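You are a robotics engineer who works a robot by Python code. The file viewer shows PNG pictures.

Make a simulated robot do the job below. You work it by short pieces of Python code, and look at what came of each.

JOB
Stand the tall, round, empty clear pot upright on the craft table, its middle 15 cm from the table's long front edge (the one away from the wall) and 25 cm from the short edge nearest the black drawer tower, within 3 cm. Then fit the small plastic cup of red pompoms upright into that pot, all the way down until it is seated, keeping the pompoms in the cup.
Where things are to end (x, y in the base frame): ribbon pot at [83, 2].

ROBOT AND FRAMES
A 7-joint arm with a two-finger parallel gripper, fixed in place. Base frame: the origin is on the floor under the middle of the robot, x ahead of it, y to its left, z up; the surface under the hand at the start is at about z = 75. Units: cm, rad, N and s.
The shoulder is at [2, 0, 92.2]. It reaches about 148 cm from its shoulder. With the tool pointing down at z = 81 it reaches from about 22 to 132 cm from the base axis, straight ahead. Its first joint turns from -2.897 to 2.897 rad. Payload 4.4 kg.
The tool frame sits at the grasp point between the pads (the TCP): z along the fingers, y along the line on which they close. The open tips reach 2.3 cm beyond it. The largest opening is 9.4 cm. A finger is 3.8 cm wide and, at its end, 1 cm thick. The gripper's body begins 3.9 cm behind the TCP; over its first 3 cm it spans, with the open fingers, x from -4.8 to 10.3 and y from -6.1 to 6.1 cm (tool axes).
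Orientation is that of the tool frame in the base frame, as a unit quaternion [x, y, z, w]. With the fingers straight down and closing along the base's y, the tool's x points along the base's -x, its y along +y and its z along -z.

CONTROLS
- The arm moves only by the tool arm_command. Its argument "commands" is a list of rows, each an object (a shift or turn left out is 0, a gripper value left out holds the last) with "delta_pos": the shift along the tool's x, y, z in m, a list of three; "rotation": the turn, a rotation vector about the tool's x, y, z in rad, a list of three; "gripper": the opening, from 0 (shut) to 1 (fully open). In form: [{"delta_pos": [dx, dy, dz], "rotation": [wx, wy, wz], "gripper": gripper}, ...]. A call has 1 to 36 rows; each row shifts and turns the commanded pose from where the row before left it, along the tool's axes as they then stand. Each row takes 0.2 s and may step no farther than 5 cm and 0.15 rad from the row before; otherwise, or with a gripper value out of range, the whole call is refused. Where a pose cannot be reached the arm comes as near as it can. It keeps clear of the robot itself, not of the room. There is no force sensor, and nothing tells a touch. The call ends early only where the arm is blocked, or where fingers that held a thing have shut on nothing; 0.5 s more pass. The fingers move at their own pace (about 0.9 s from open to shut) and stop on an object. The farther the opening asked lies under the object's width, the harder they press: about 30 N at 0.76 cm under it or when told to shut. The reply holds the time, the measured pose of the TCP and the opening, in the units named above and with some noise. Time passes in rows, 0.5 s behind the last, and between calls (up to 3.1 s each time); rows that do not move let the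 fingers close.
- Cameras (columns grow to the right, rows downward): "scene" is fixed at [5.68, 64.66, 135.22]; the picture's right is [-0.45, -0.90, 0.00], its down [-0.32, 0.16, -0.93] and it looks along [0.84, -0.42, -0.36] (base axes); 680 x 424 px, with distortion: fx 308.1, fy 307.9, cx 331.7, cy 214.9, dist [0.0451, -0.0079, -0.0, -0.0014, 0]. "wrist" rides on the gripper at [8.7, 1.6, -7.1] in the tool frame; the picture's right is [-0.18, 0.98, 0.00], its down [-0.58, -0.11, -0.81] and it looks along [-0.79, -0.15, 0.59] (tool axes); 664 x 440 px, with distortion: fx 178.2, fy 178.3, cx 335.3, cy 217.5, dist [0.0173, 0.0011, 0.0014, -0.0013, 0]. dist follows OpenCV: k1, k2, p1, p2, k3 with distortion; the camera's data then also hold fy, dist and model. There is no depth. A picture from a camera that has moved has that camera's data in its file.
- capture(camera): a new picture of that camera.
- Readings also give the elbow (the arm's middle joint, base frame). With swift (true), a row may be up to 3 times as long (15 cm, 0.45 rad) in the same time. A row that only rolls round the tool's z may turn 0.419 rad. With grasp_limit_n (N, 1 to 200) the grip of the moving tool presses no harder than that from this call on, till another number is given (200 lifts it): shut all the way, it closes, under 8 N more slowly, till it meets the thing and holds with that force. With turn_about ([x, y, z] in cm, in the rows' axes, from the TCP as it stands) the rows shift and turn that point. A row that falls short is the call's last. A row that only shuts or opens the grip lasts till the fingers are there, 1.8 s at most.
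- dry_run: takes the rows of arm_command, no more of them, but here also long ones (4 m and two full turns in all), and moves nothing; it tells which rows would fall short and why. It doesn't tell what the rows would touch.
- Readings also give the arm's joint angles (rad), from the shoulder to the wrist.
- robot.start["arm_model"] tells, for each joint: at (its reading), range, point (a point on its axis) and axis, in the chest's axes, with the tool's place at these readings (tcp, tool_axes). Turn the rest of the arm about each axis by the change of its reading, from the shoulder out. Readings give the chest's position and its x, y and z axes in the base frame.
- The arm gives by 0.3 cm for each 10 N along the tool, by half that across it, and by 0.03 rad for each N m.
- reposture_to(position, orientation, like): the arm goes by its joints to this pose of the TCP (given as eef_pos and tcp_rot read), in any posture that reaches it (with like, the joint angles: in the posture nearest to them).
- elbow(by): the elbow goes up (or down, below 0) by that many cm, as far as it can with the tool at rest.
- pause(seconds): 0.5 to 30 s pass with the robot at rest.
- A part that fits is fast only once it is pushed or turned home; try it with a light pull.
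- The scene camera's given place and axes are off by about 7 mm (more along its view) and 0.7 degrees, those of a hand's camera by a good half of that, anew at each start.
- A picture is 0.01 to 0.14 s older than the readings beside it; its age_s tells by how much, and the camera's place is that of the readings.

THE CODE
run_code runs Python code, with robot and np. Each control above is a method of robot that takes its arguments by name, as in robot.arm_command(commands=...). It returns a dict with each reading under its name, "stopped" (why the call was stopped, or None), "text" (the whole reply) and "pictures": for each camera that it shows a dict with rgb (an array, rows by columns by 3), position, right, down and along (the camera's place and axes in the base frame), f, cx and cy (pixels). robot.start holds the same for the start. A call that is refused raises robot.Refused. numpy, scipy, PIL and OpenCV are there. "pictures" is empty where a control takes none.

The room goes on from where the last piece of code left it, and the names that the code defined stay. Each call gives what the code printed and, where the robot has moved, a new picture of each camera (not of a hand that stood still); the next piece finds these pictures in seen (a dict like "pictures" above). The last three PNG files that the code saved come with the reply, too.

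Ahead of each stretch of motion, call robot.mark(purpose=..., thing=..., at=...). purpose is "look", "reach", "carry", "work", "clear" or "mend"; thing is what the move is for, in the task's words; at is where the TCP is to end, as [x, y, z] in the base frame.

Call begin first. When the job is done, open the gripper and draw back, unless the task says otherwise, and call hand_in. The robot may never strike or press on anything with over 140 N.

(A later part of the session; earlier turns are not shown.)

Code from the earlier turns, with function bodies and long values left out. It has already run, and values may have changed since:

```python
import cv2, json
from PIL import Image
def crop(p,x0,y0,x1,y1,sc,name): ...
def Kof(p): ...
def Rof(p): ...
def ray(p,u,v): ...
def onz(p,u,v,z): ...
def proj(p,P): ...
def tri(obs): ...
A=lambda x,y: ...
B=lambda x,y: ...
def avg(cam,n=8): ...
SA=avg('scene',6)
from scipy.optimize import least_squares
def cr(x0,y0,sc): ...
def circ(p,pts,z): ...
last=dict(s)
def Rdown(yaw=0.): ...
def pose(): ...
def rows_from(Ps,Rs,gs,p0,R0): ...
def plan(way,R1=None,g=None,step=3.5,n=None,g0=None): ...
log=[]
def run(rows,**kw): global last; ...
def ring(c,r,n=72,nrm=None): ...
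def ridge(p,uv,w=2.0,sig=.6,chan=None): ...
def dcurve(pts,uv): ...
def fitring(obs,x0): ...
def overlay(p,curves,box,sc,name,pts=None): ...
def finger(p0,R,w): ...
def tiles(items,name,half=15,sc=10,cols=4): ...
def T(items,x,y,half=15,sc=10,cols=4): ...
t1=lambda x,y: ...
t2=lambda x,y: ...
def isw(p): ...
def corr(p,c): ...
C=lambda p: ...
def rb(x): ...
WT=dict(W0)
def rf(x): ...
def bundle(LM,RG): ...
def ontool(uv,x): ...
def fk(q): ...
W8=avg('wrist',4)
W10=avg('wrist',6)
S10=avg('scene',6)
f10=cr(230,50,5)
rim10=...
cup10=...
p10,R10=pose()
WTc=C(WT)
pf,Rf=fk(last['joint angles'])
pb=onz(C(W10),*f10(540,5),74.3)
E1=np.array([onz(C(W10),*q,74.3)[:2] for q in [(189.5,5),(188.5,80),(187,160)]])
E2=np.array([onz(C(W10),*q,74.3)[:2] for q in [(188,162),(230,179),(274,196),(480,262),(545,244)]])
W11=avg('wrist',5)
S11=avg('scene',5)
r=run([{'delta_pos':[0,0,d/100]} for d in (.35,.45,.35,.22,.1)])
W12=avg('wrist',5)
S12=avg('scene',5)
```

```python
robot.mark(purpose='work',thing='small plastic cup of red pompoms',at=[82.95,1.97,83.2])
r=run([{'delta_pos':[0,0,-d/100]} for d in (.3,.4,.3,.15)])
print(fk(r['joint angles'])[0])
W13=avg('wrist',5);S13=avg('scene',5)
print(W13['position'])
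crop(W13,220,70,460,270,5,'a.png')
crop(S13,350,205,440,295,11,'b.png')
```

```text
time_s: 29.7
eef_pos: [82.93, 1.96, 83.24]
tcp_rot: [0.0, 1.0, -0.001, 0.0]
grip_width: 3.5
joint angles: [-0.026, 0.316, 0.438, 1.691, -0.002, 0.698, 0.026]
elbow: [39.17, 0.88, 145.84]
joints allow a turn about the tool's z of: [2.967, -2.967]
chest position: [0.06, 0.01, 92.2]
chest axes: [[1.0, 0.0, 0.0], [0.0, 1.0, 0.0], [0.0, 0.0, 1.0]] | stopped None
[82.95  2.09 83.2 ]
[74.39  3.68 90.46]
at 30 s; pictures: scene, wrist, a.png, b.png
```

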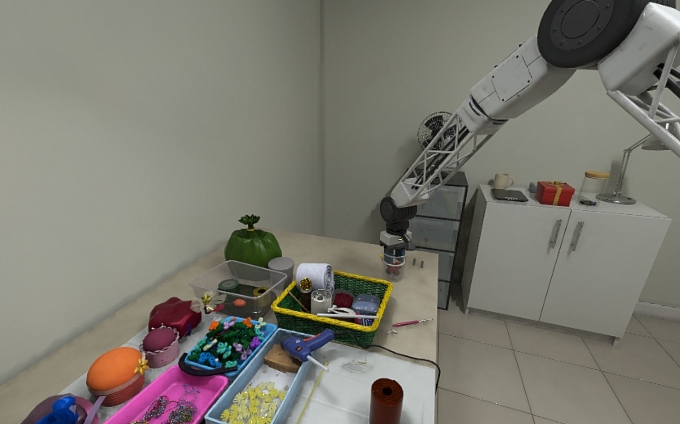

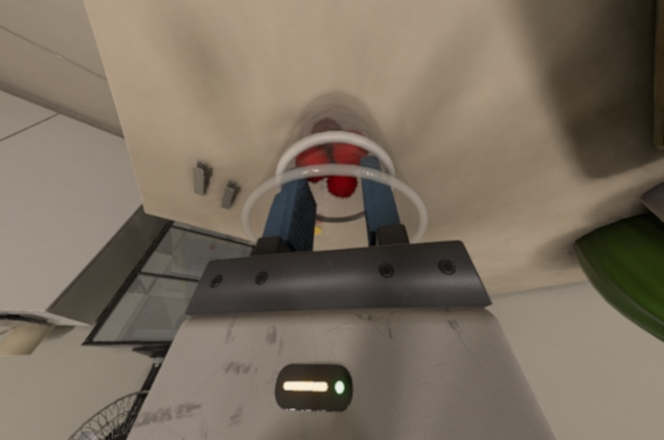

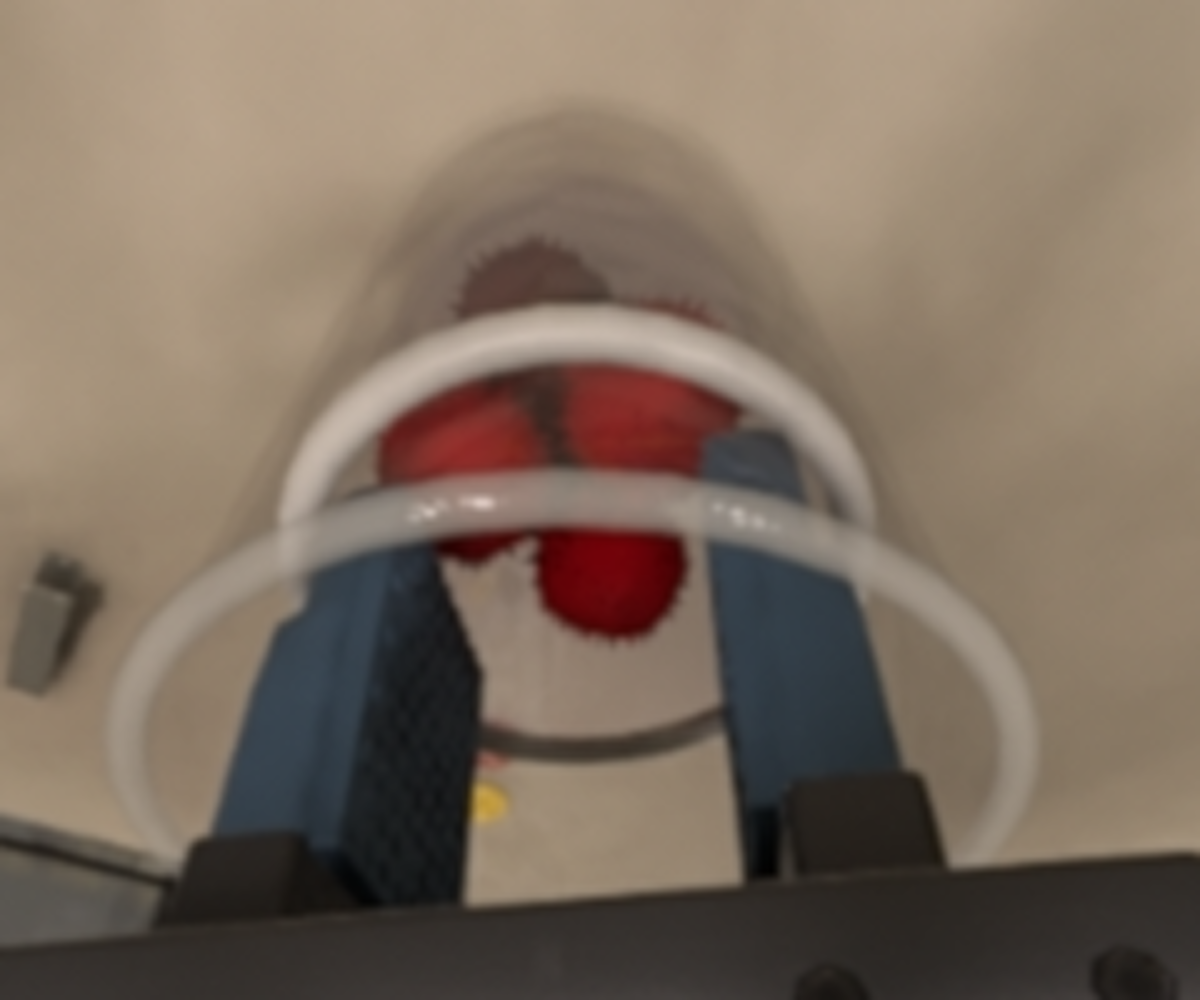

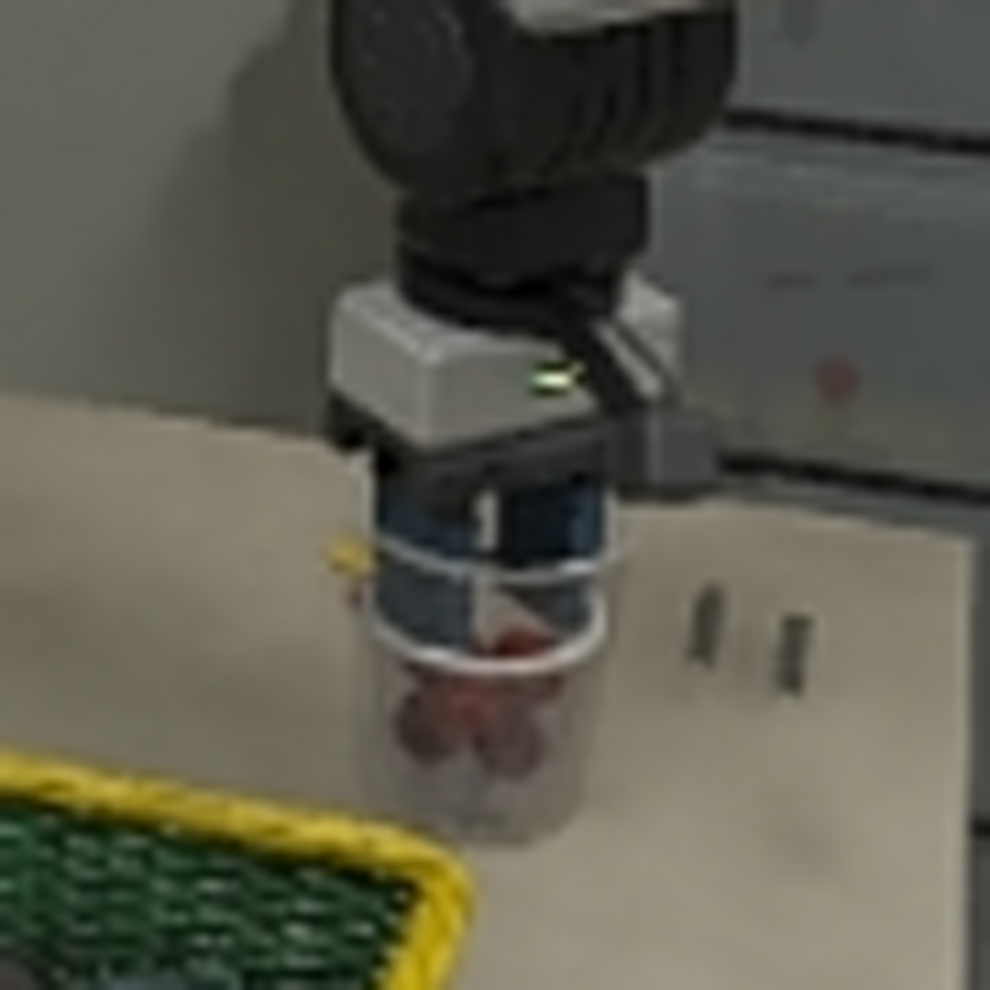

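```python
f11=cr(220,70,5)
R11=[(185,830),(152,770),(143,710),(158,645),(200,585),(260,540),(350,503),(450,478),(560,470),(660,475),(760,495),(860,530),(930,575),(985,635),(1012,710),(1003,780),(968,840)]
R12=[(140,880),(118,820),(120,760),(155,695),(215,643),(290,602),(400,568),(500,555),(600,551),(700,557),(800,583),(900,618),(980,672),(1030,730),(1052,790),(1045,840)]
R13=[(165,845),(133,785),(127,725),(150,660),(200,603),(260,563),(350,528),(450,505),(560,497),(660,502),(760,522),(860,558),(930,603),(990,665),(1018,735),(1012,795),(980,850)]
for nm,pts,w in (('11',R11,W11),('12',R12,W12),('13',R13,W13)):
    pts=np.array([f11(*q) for q in pts])
    rr=least_squares(lambda x:dcurve(pts,proj(WTc,ring(x[:3],4.55,120))),[0,0,-2]);print(nm,rr.x,rr.fun.std())
    rr=least_squares(lambda x:dcurve(pts,proj(C(w),ring(x[:3],4.55,120))),[83,2,85.2]);print('  base',rr.x)
for rad in (3.55,3.6,3.65):
    rr=least_squares(lambda x:dcurve(cup10,proj(WTc,ring(x[:3],rad,120))),[0,0,1.7]);print('cup',rad,rr.x,rr.fun.std())
f9=cr(220,80,5)
cbw=np.array([f9(*q) for q in [(440,190),(480,150),(530,127),(580,122),(630,130),(680,160),(712,195)]])
for z in (7.7,7.9,8.1): print('cup bottom',z,circ(WTc,cbw,z))
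def nd(a,b): return np.clip(128+(a['rgb']/a['rgb'][240:260,340:370].mean()-b['rgb']/b['rgb'][240:260,340:370].mean())*700,0,255)
T_=[cv2.resize(nd(a,S10)[235:290,375:415].astype(np.uint8),None,fx=10,fy=10,interpolation=cv2.INTER_CUBIC) for a in (S11,S12,S13)]
Image.fromarray(np.hstack(T_)).save('a.png')
T_=[cv2.resize(np.clip((a['rgb'][80:200,260:415]-70)*2.5,0,255).astype(np.uint8),None,fx=5,fy=5,interpolation=cv2.INTER_CUBIC) for a in (W12,W13)]
Image.fromarray(np.hstack(T_)).save('b.png')
```

```text
11 [ 0.07  0.02 -1.58] 0.5615155116775247
  base [82.91  1.98 85.11]
12 [ 0.09  0.07 -2.49] 0.7105637502032784
  base [83.02  2.02 85.07]
13 [ 0.07 -0.03 -1.89] 0.42476157929867964
  base [83.02  2.09 85.15]
cup 3.55 [0.27 0.03 1.58] 0.6108940533080142
cup 3.6 [0.15 0.01 1.7 ] 0.6108940565889289
cup 3.65 [ 0.04 -0.02  1.82] 0.6108940579312545
cup bottom 7.7 (array([ 0.13, -0.05,  2.76]), np.float64(0.006268363936455563))
cup bottom 7.9 (array([ 0.01, -0.07,  2.8 ]), np.float64(0.006354504405977509))
cup bottom 8.1 (array([-0.1 , -0.09,  2.83]), np.float64(0.006440644875500011))
at 30 s; pictures: a.png, b.png
```

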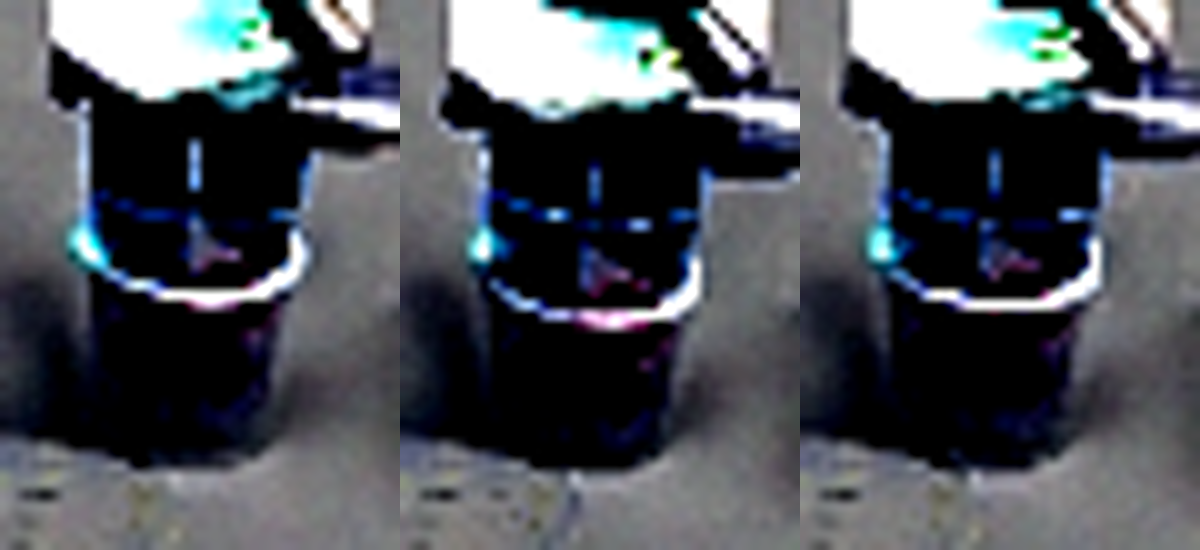

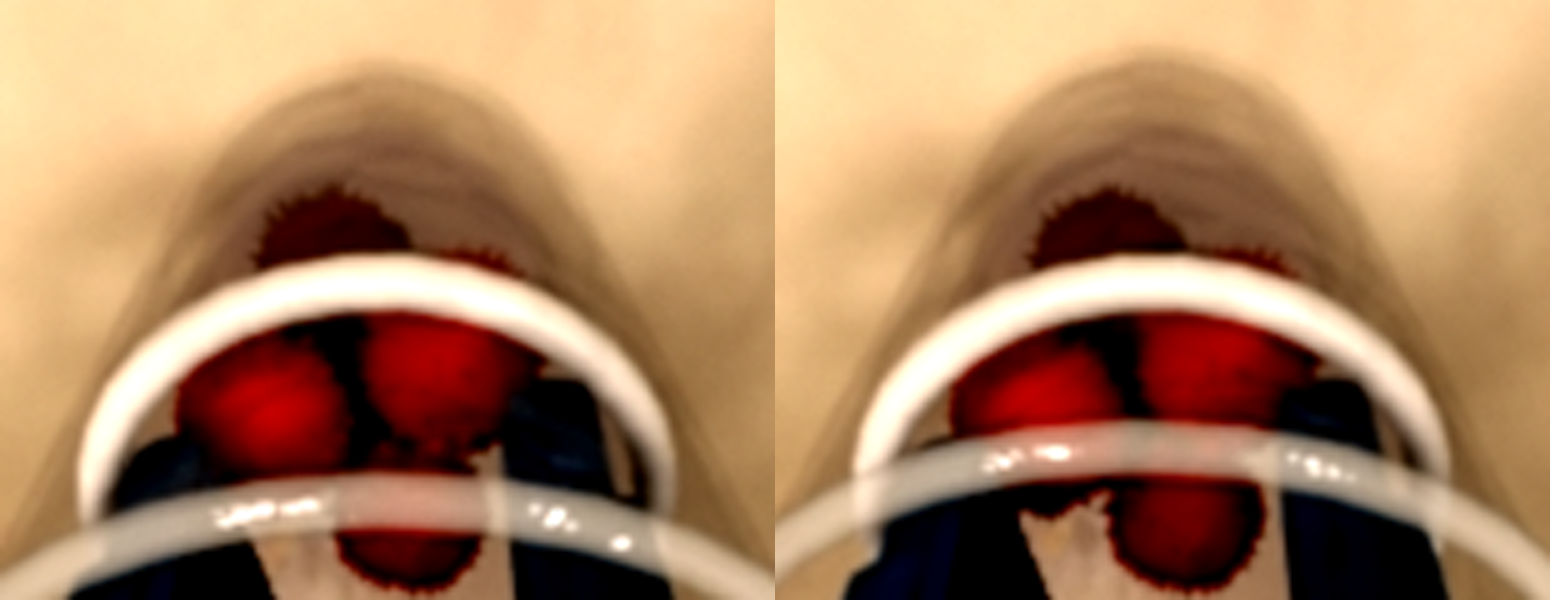

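```python
def zrows(d,n):
    t=np.arange(n+1)/n;u=t*t*(3-2*t);return [{'delta_pos':[0,0,float(a*d/100)]} for a in np.diff(u)]
robot.mark(purpose='work',thing='small plastic cup of red pompoms',at=[82.95,2.0,82.5])
rows=zrows(-10.9,7)+zrows(10.9,9)[:-1]
rest=-sum(q['delta_pos'][2] for q in rows)*100+1.67
rows+=[{'delta_pos':[0,0,float(rest*a/100)]} for a in (.32,.25,.19,.14,.10)]+[{},{}]
r=run(rows)
print(fk(r['joint angles'])[0])
W14=avg('wrist',5);S14=avg('scene',5)
print(W14['position'])
crop(W14,220,70,460,270,5,'a.png')
crop(S14,350,205,440,295,11,'b.png')
d=np.clip(128+(W14['rgb']-W12['rgb'])*3,0,255);crop(d,220,70,460,270,4,'c.png')
```

```text
time_s: 34.2
eef_pos: [83.1, 2.05, 82.56]
tcp_rot: [-0.001, 1.0, 0.0, 0.002]
grip_width: 3.51
joint angles: [-0.024, 0.342, 0.405, 1.712, -0.002, 0.679, 0.024]
elbow: [39.76, 0.7, 145.53]
joints allow a turn about the tool's z of: [2.967, -2.967]
chest position: [0.05, 0.01, 92.2]
chest axes: [[1.0, 0.0, 0.0001], [0.0, 1.0, 0.0], [-0.0001, 0.0, 1.0]] | stopped None
[83.09  1.93 82.49]
[74.42  3.61 89.69]
at 34 s; pictures: scene, wrist, a.png, b.png, c.png
```

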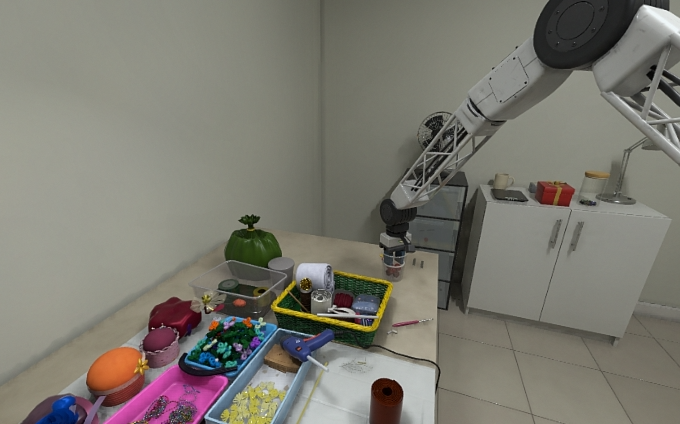

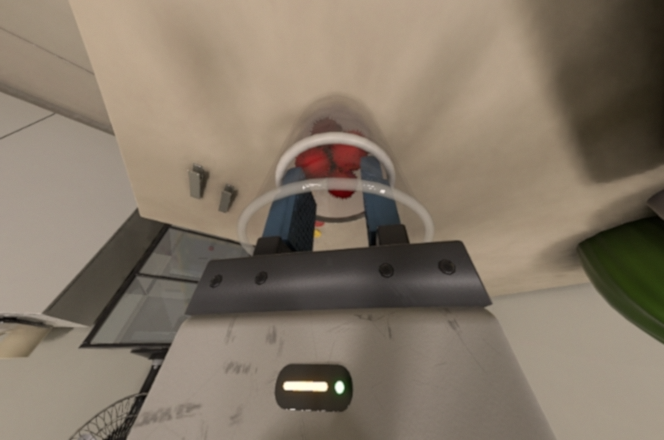

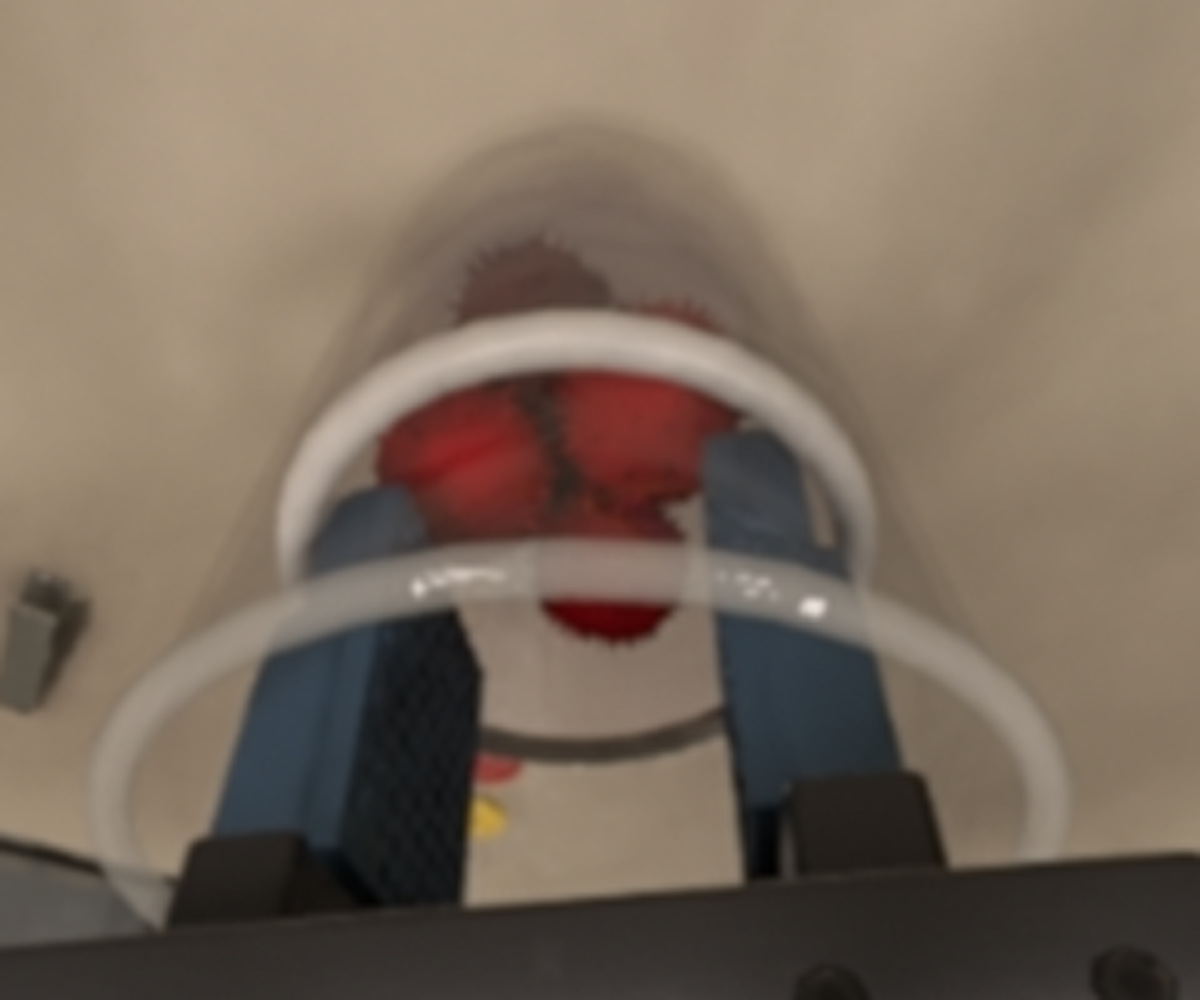

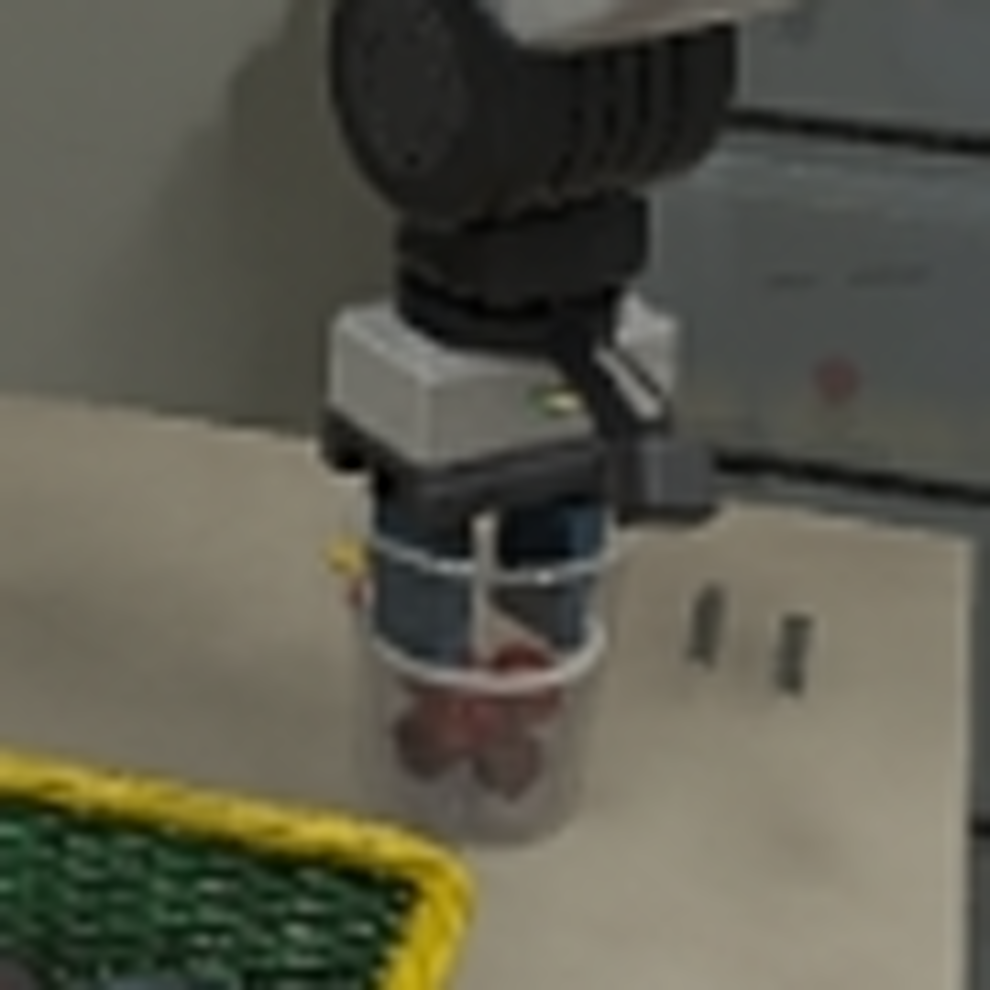

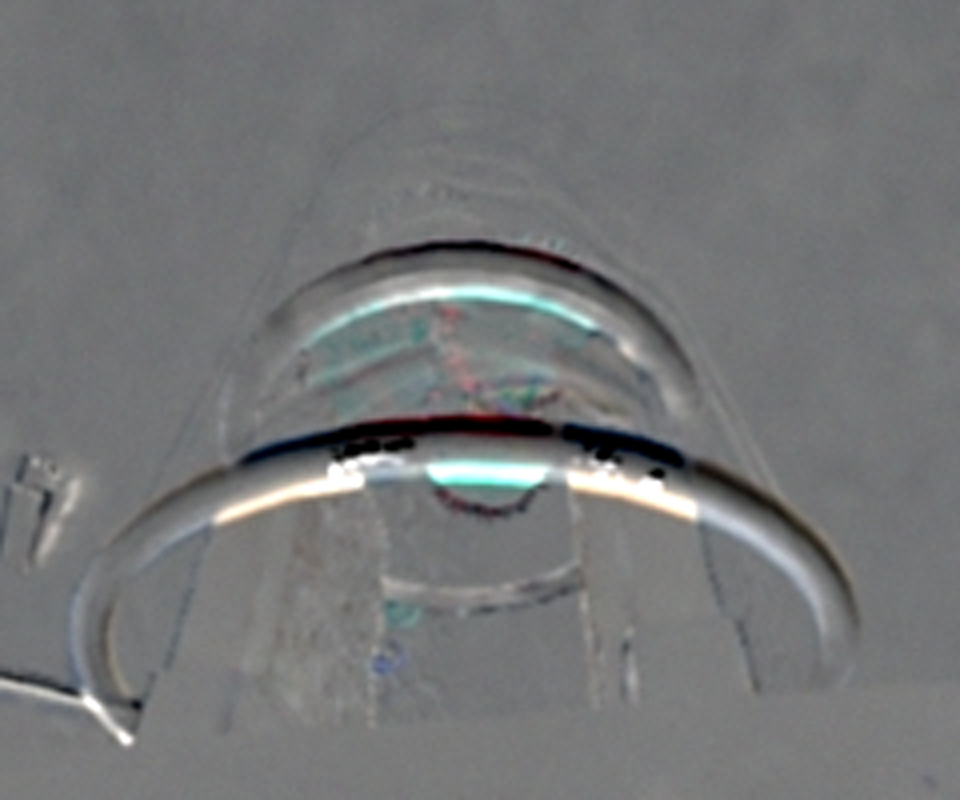

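```python
robot.mark(purpose='work',thing='small plastic cup of red pompoms',at=[82.95,2.0,82.8])
r=run(zrows(-1.25,4))
print(fk(r['joint angles'])[0])
W15=avg('wrist',5);S15=avg('scene',5)
print(W15['position'])
crop(W15,220,70,460,270,5,'a.png')
d=np.clip(128+(W15['rgb']-W14['rgb'])*3,0,255);crop(d,220,70,460,270,4,'c.png')
```

```text
time_s: 35.4
eef_pos: [82.98, 1.95, 82.8]
tcp_rot: [0.0, 1.0, -0.001, 0.0]
grip_width: 3.51
joint angles: [-0.024, 0.337, 0.405, 1.714, -0.002, 0.686, 0.026]
elbow: [39.2, 0.91, 145.75]
joints allow a turn about the tool's z of: [2.967, -2.967]
chest position: [0.06, 0.01, 92.2]
chest axes: [[1.0, 0.0, 0.0], [0.0, 1.0, 0.0], [0.0, 0.0, 1.0]] | stopped None
[82.89  1.93 82.81]
[74.26  3.49 90.1 ]
at 35 s; pictures: scene, wrist, a.png, c.png
```

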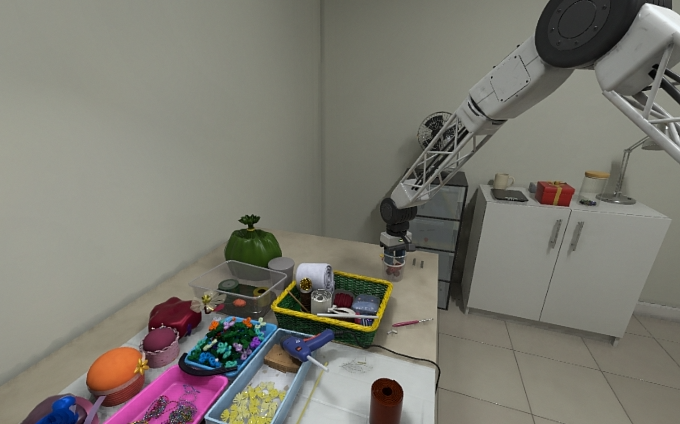

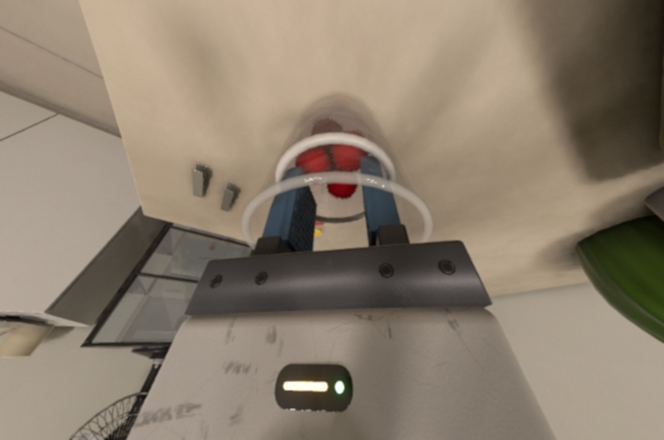

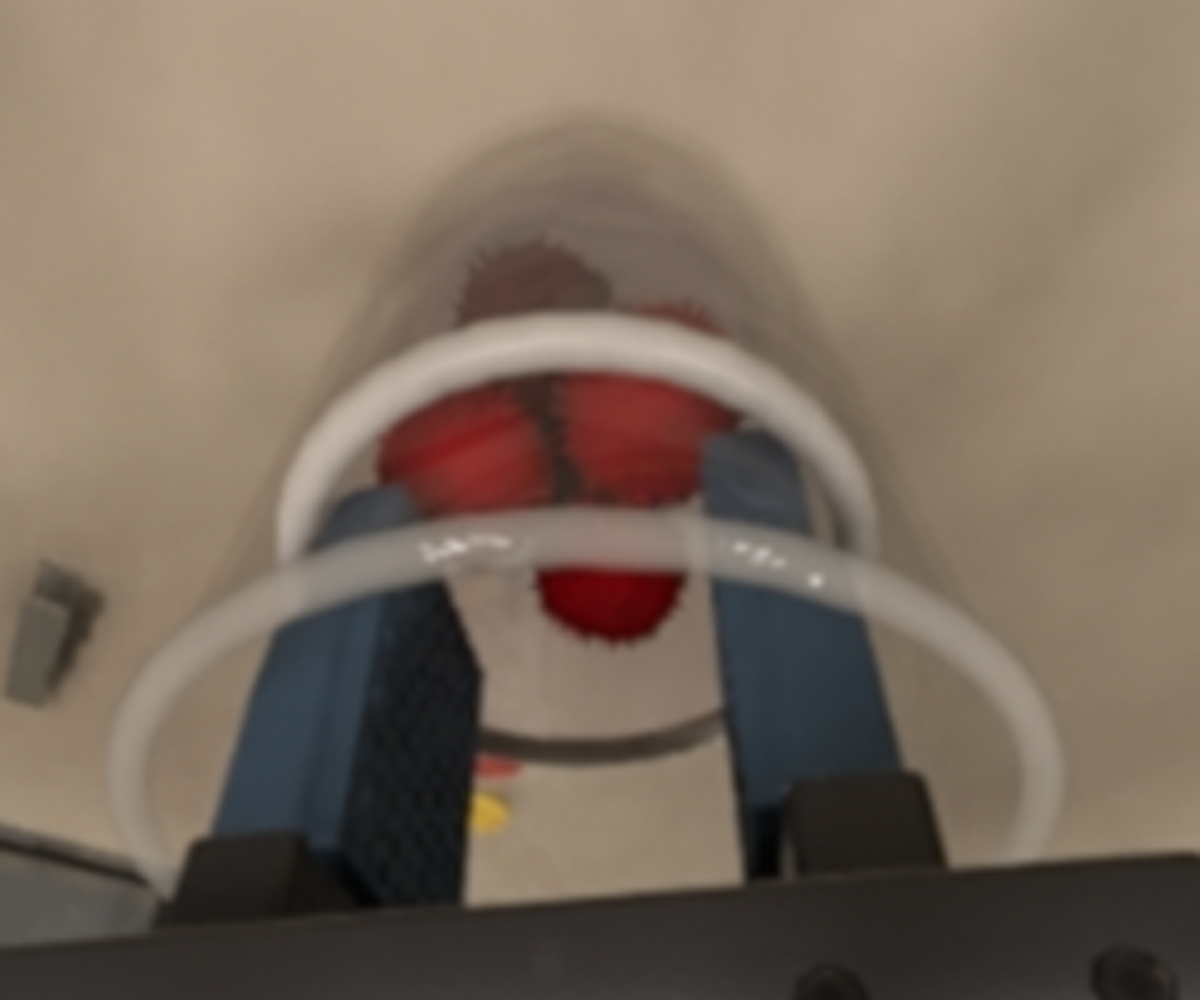

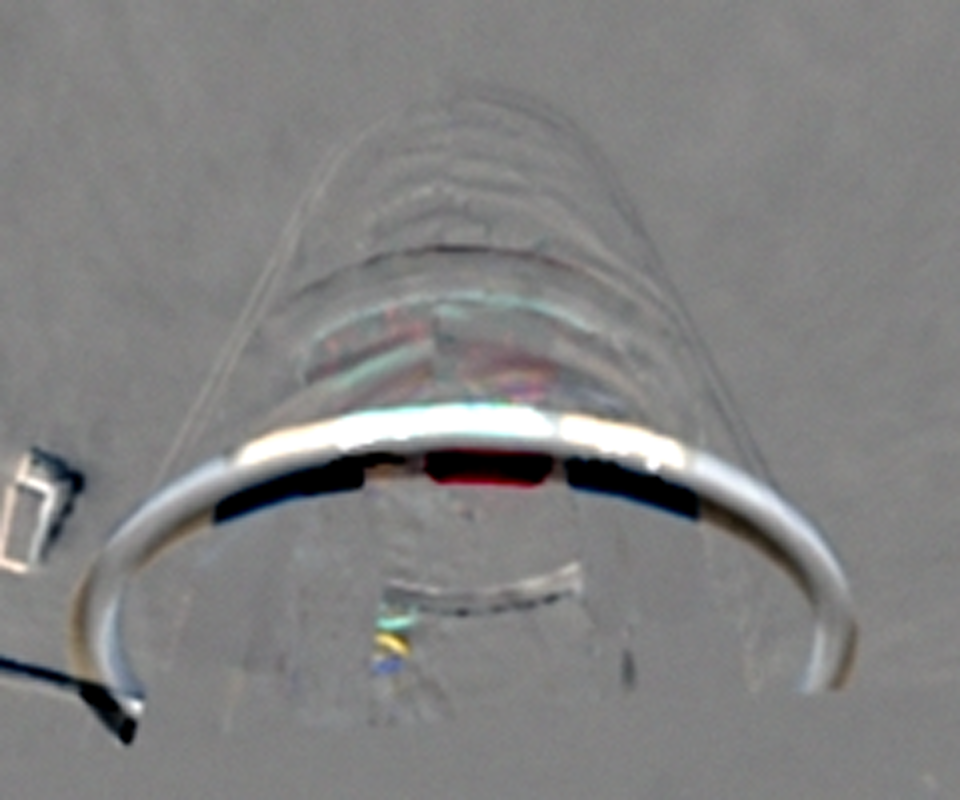

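```python
robot.mark(purpose='carry',thing='small plastic cup of red pompoms',at=[82.95,1.97,82.45])
r=run(zrows(0.42,2))
robot.mark(purpose='clear',thing='small plastic cup of red pompoms',at=[81.5,2.0,98])
rows=plan([[82.95,1.97,92],[81.5,2.0,98]],Rdown(0),step=2.6)
z=last['eef_pos'][2]
for q in rows:
    if z>90.5: q['gripper']=1.0
    z-=q['delta_pos'][2]*100
r=run([{'gripper':2.6/9.4}]+rows+[{'gripper':1.0}])
W16=avg('wrist',6);S16=avg('scene',6)
crop(W16,250,30,430,200,6,'a.png')
crop(S16,350,205,440,295,11,'b.png')
d=np.clip(128+(S16['rgb']-SA['rgb'])*2,0,255);crop(d,100,190,470,424,3,'c.png')
```

```text
time_s: 36.0
eef_pos: [82.99, 2.04, 82.6]
tcp_rot: [0.0, 1.0, -0.001, 0.0]
grip_width: 3.51
joint angles: [-0.024, 0.34, 0.407, 1.712, -0.002, 0.682, 0.024]
elbow: [39.72, 1.02, 145.61]
joints allow a turn about the tool's z of: [2.967, -2.967]
chest position: [0.06, 0.01, 92.2]
chest axes: [[1.0, 0.0, 0.0], [0.0, 1.0, 0.0], [0.0, 0.0, 1.0]] | stopped None
time_s: 39.0
eef_pos: [81.58, 1.92, 97.91]
tcp_rot: [0.0, 1.0, -0.001, -0.002]
grip_width: 9.39
joint angles: [-0.024, 0.209, 0.332, 1.726, -0.002, 0.878, 0.024]
elbow: [30.52, 0.85, 151.67]
joints allow a turn about the tool's z of: [2.967, -2.967]
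chest position: [0.06, 0.01, 92.2]
chest axes: [[1.0, 0.0, 0.0], [0.0, 1.0, 0.0], [0.0, 0.0, 1.0]] | stopped None
at 39 s; pictures: scene, wrist, a.png, b.png, c.png
```

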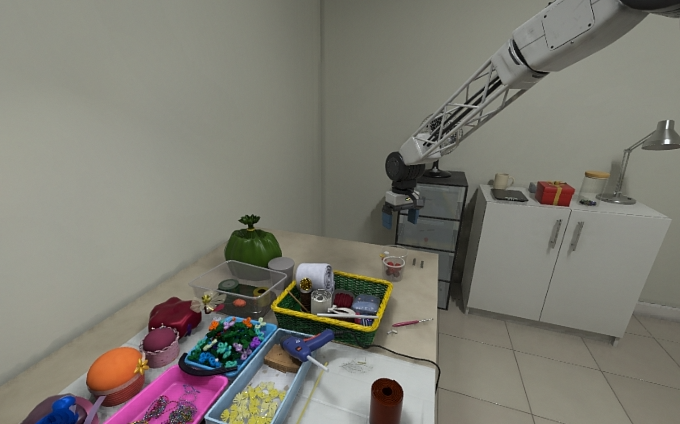

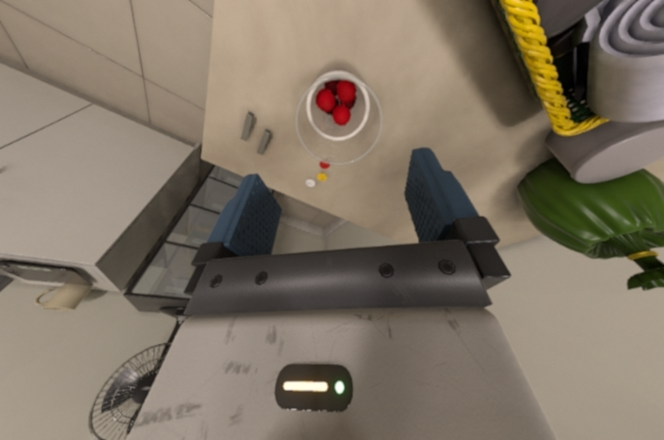

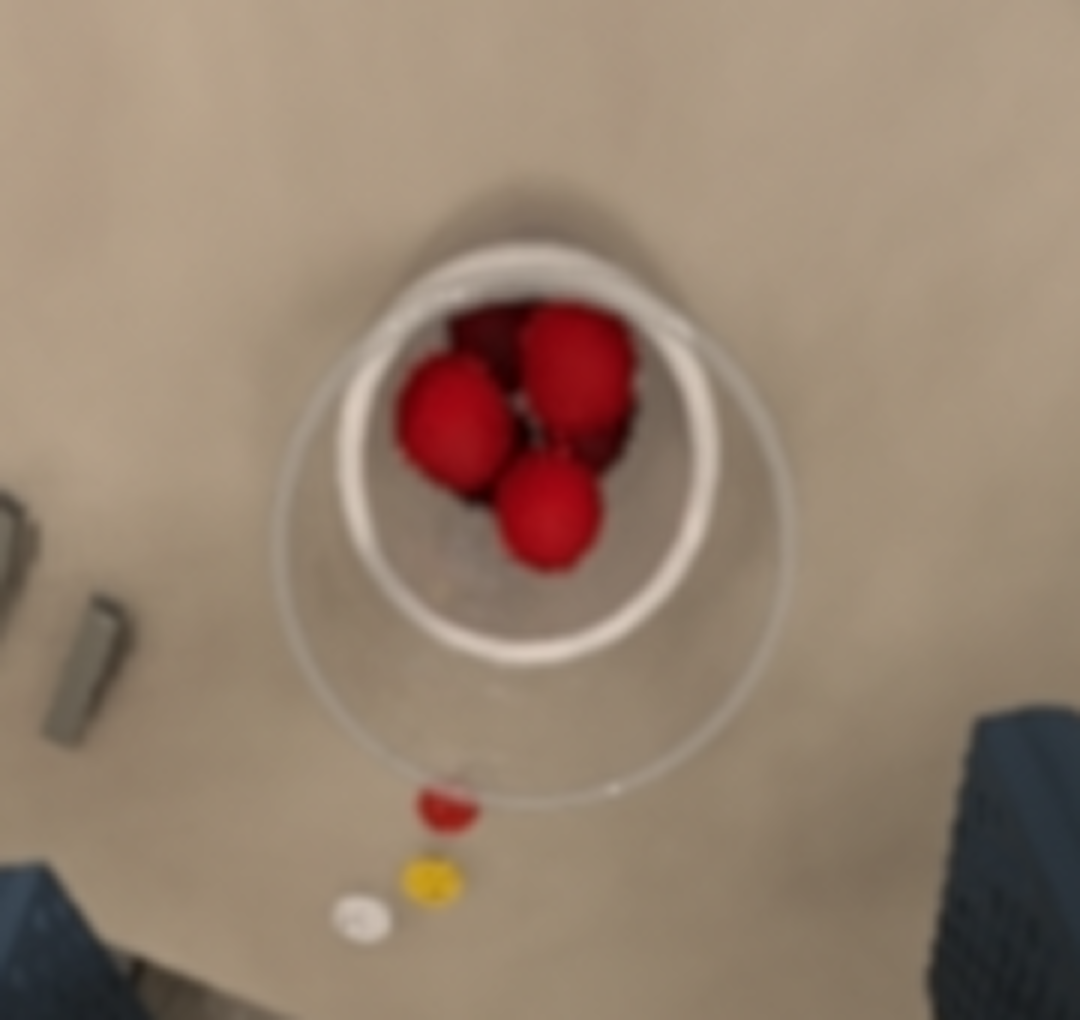

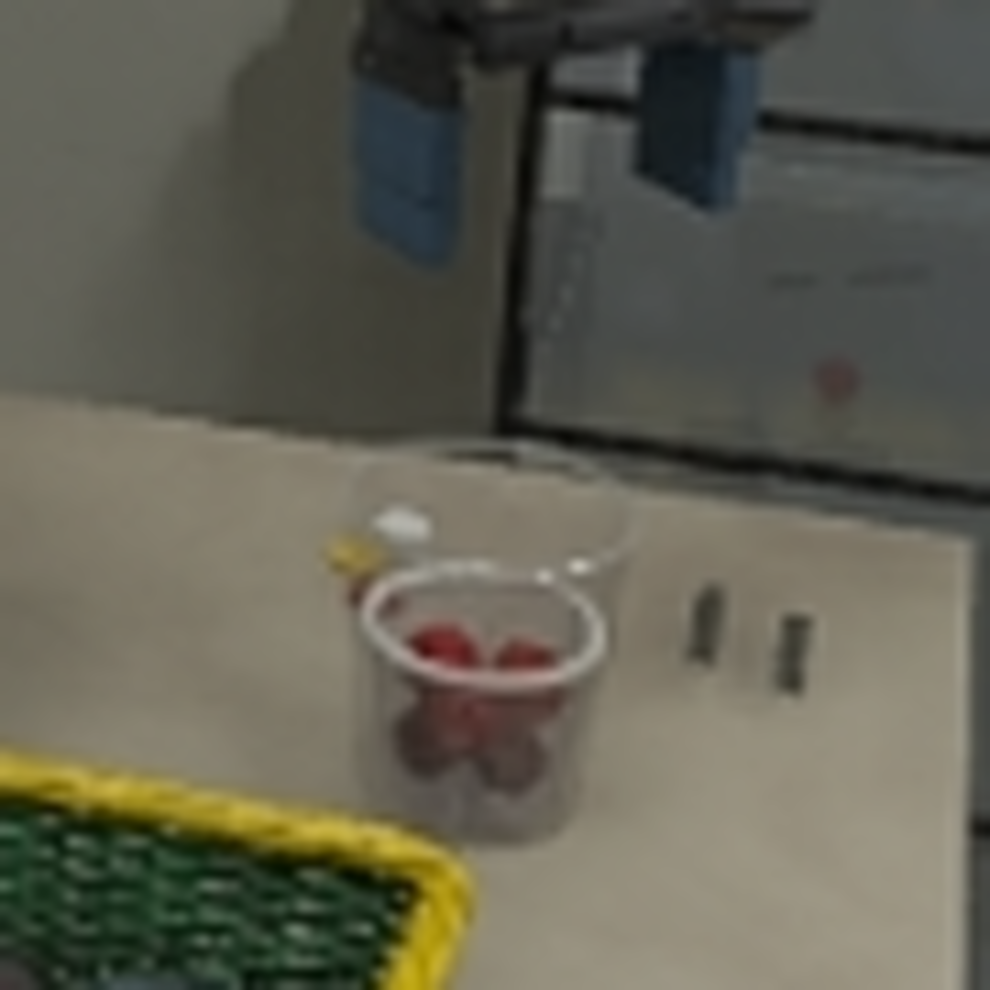

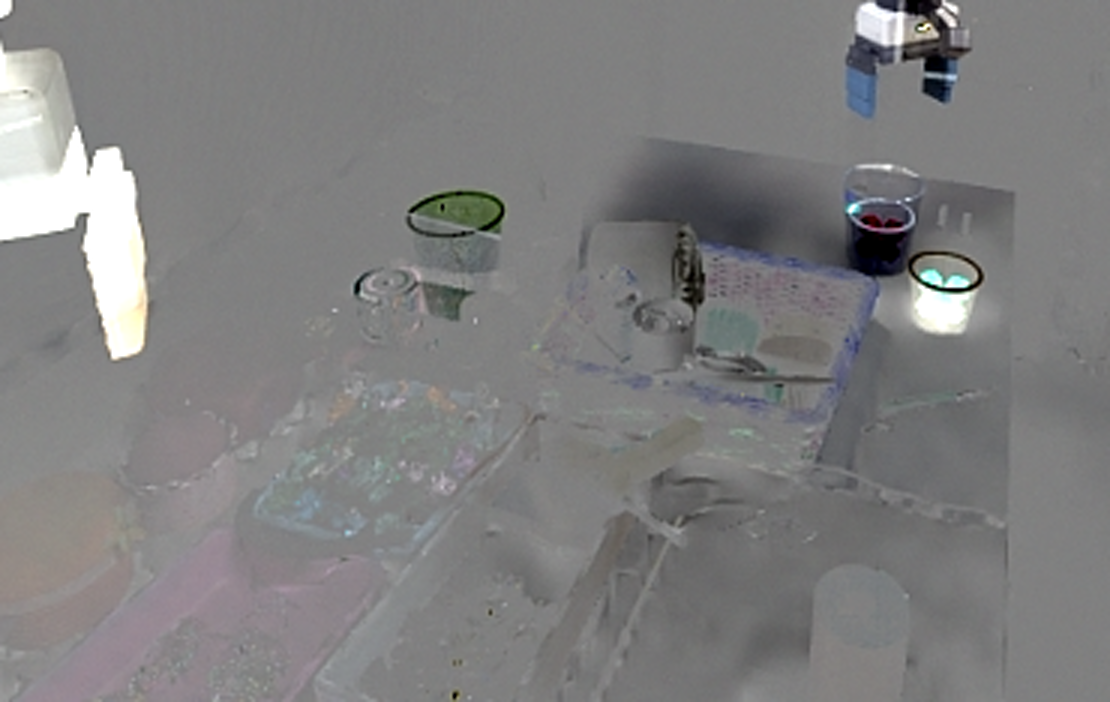

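```python
f16=cr(250,30,6);g16=cr(350,205,11)
pr=[f16(*q) for q in [(279,540),(300,430),(350,355),(740,385),(780,470),(790,550),(760,670),(700,745),(613,790),(540,805),(400,765),(320,685)]]
cw=np.array([f16(*q) for q in [(350,460),(365,375),(530,256),(690,375),(707,460),(690,545),(620,625),(530,655),(440,630),(372,555)]])
cs=np.array([g16(*q) for q in [(367,612),(390,582),(460,568),(570,595),(598,635),(575,668),(510,683),(440,673),(390,648)]])
pc=circ(C(W16),pr,85.15)[0];print('pot',pc,'cup',fitring([(C(W16),cw),(C(S16),cs)],[83,2,81,3.6]))
def dl(a,b,p): d=(b-a)/np.linalg.norm(b-a);e=p-a;return abs(d[0]*e[1]-d[1]*e[0])
print('front',dl(E1[0],E1[2],pc[:2]),'short',dl(E2[0],E2[2],pc[:2]))
a=SA['rgb'][274:292,218:242].mean(2).astype(np.float32);b=S16['rgb'][274:292,218:242].mean(2).astype(np.float32)
_,M=cv2.findTransformECC(a,b,np.eye(2,3,dtype=np.float32),cv2.MOTION_TRANSLATION);print('spool shift cm',M[:,2]*92/308)
```

```text
pot [83.09  2.01  4.59] cup (array([83.09,  1.92, 80.73,  3.68]), np.float64(0.18984965463426254))
front 15.413197509762195 short 24.76743687835365
spool shift cm [-0.31 -0.03]
at 39 s; pictures: none, as the robot has not moved
```

Request:
hand_in()

```text
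Handed in.
```

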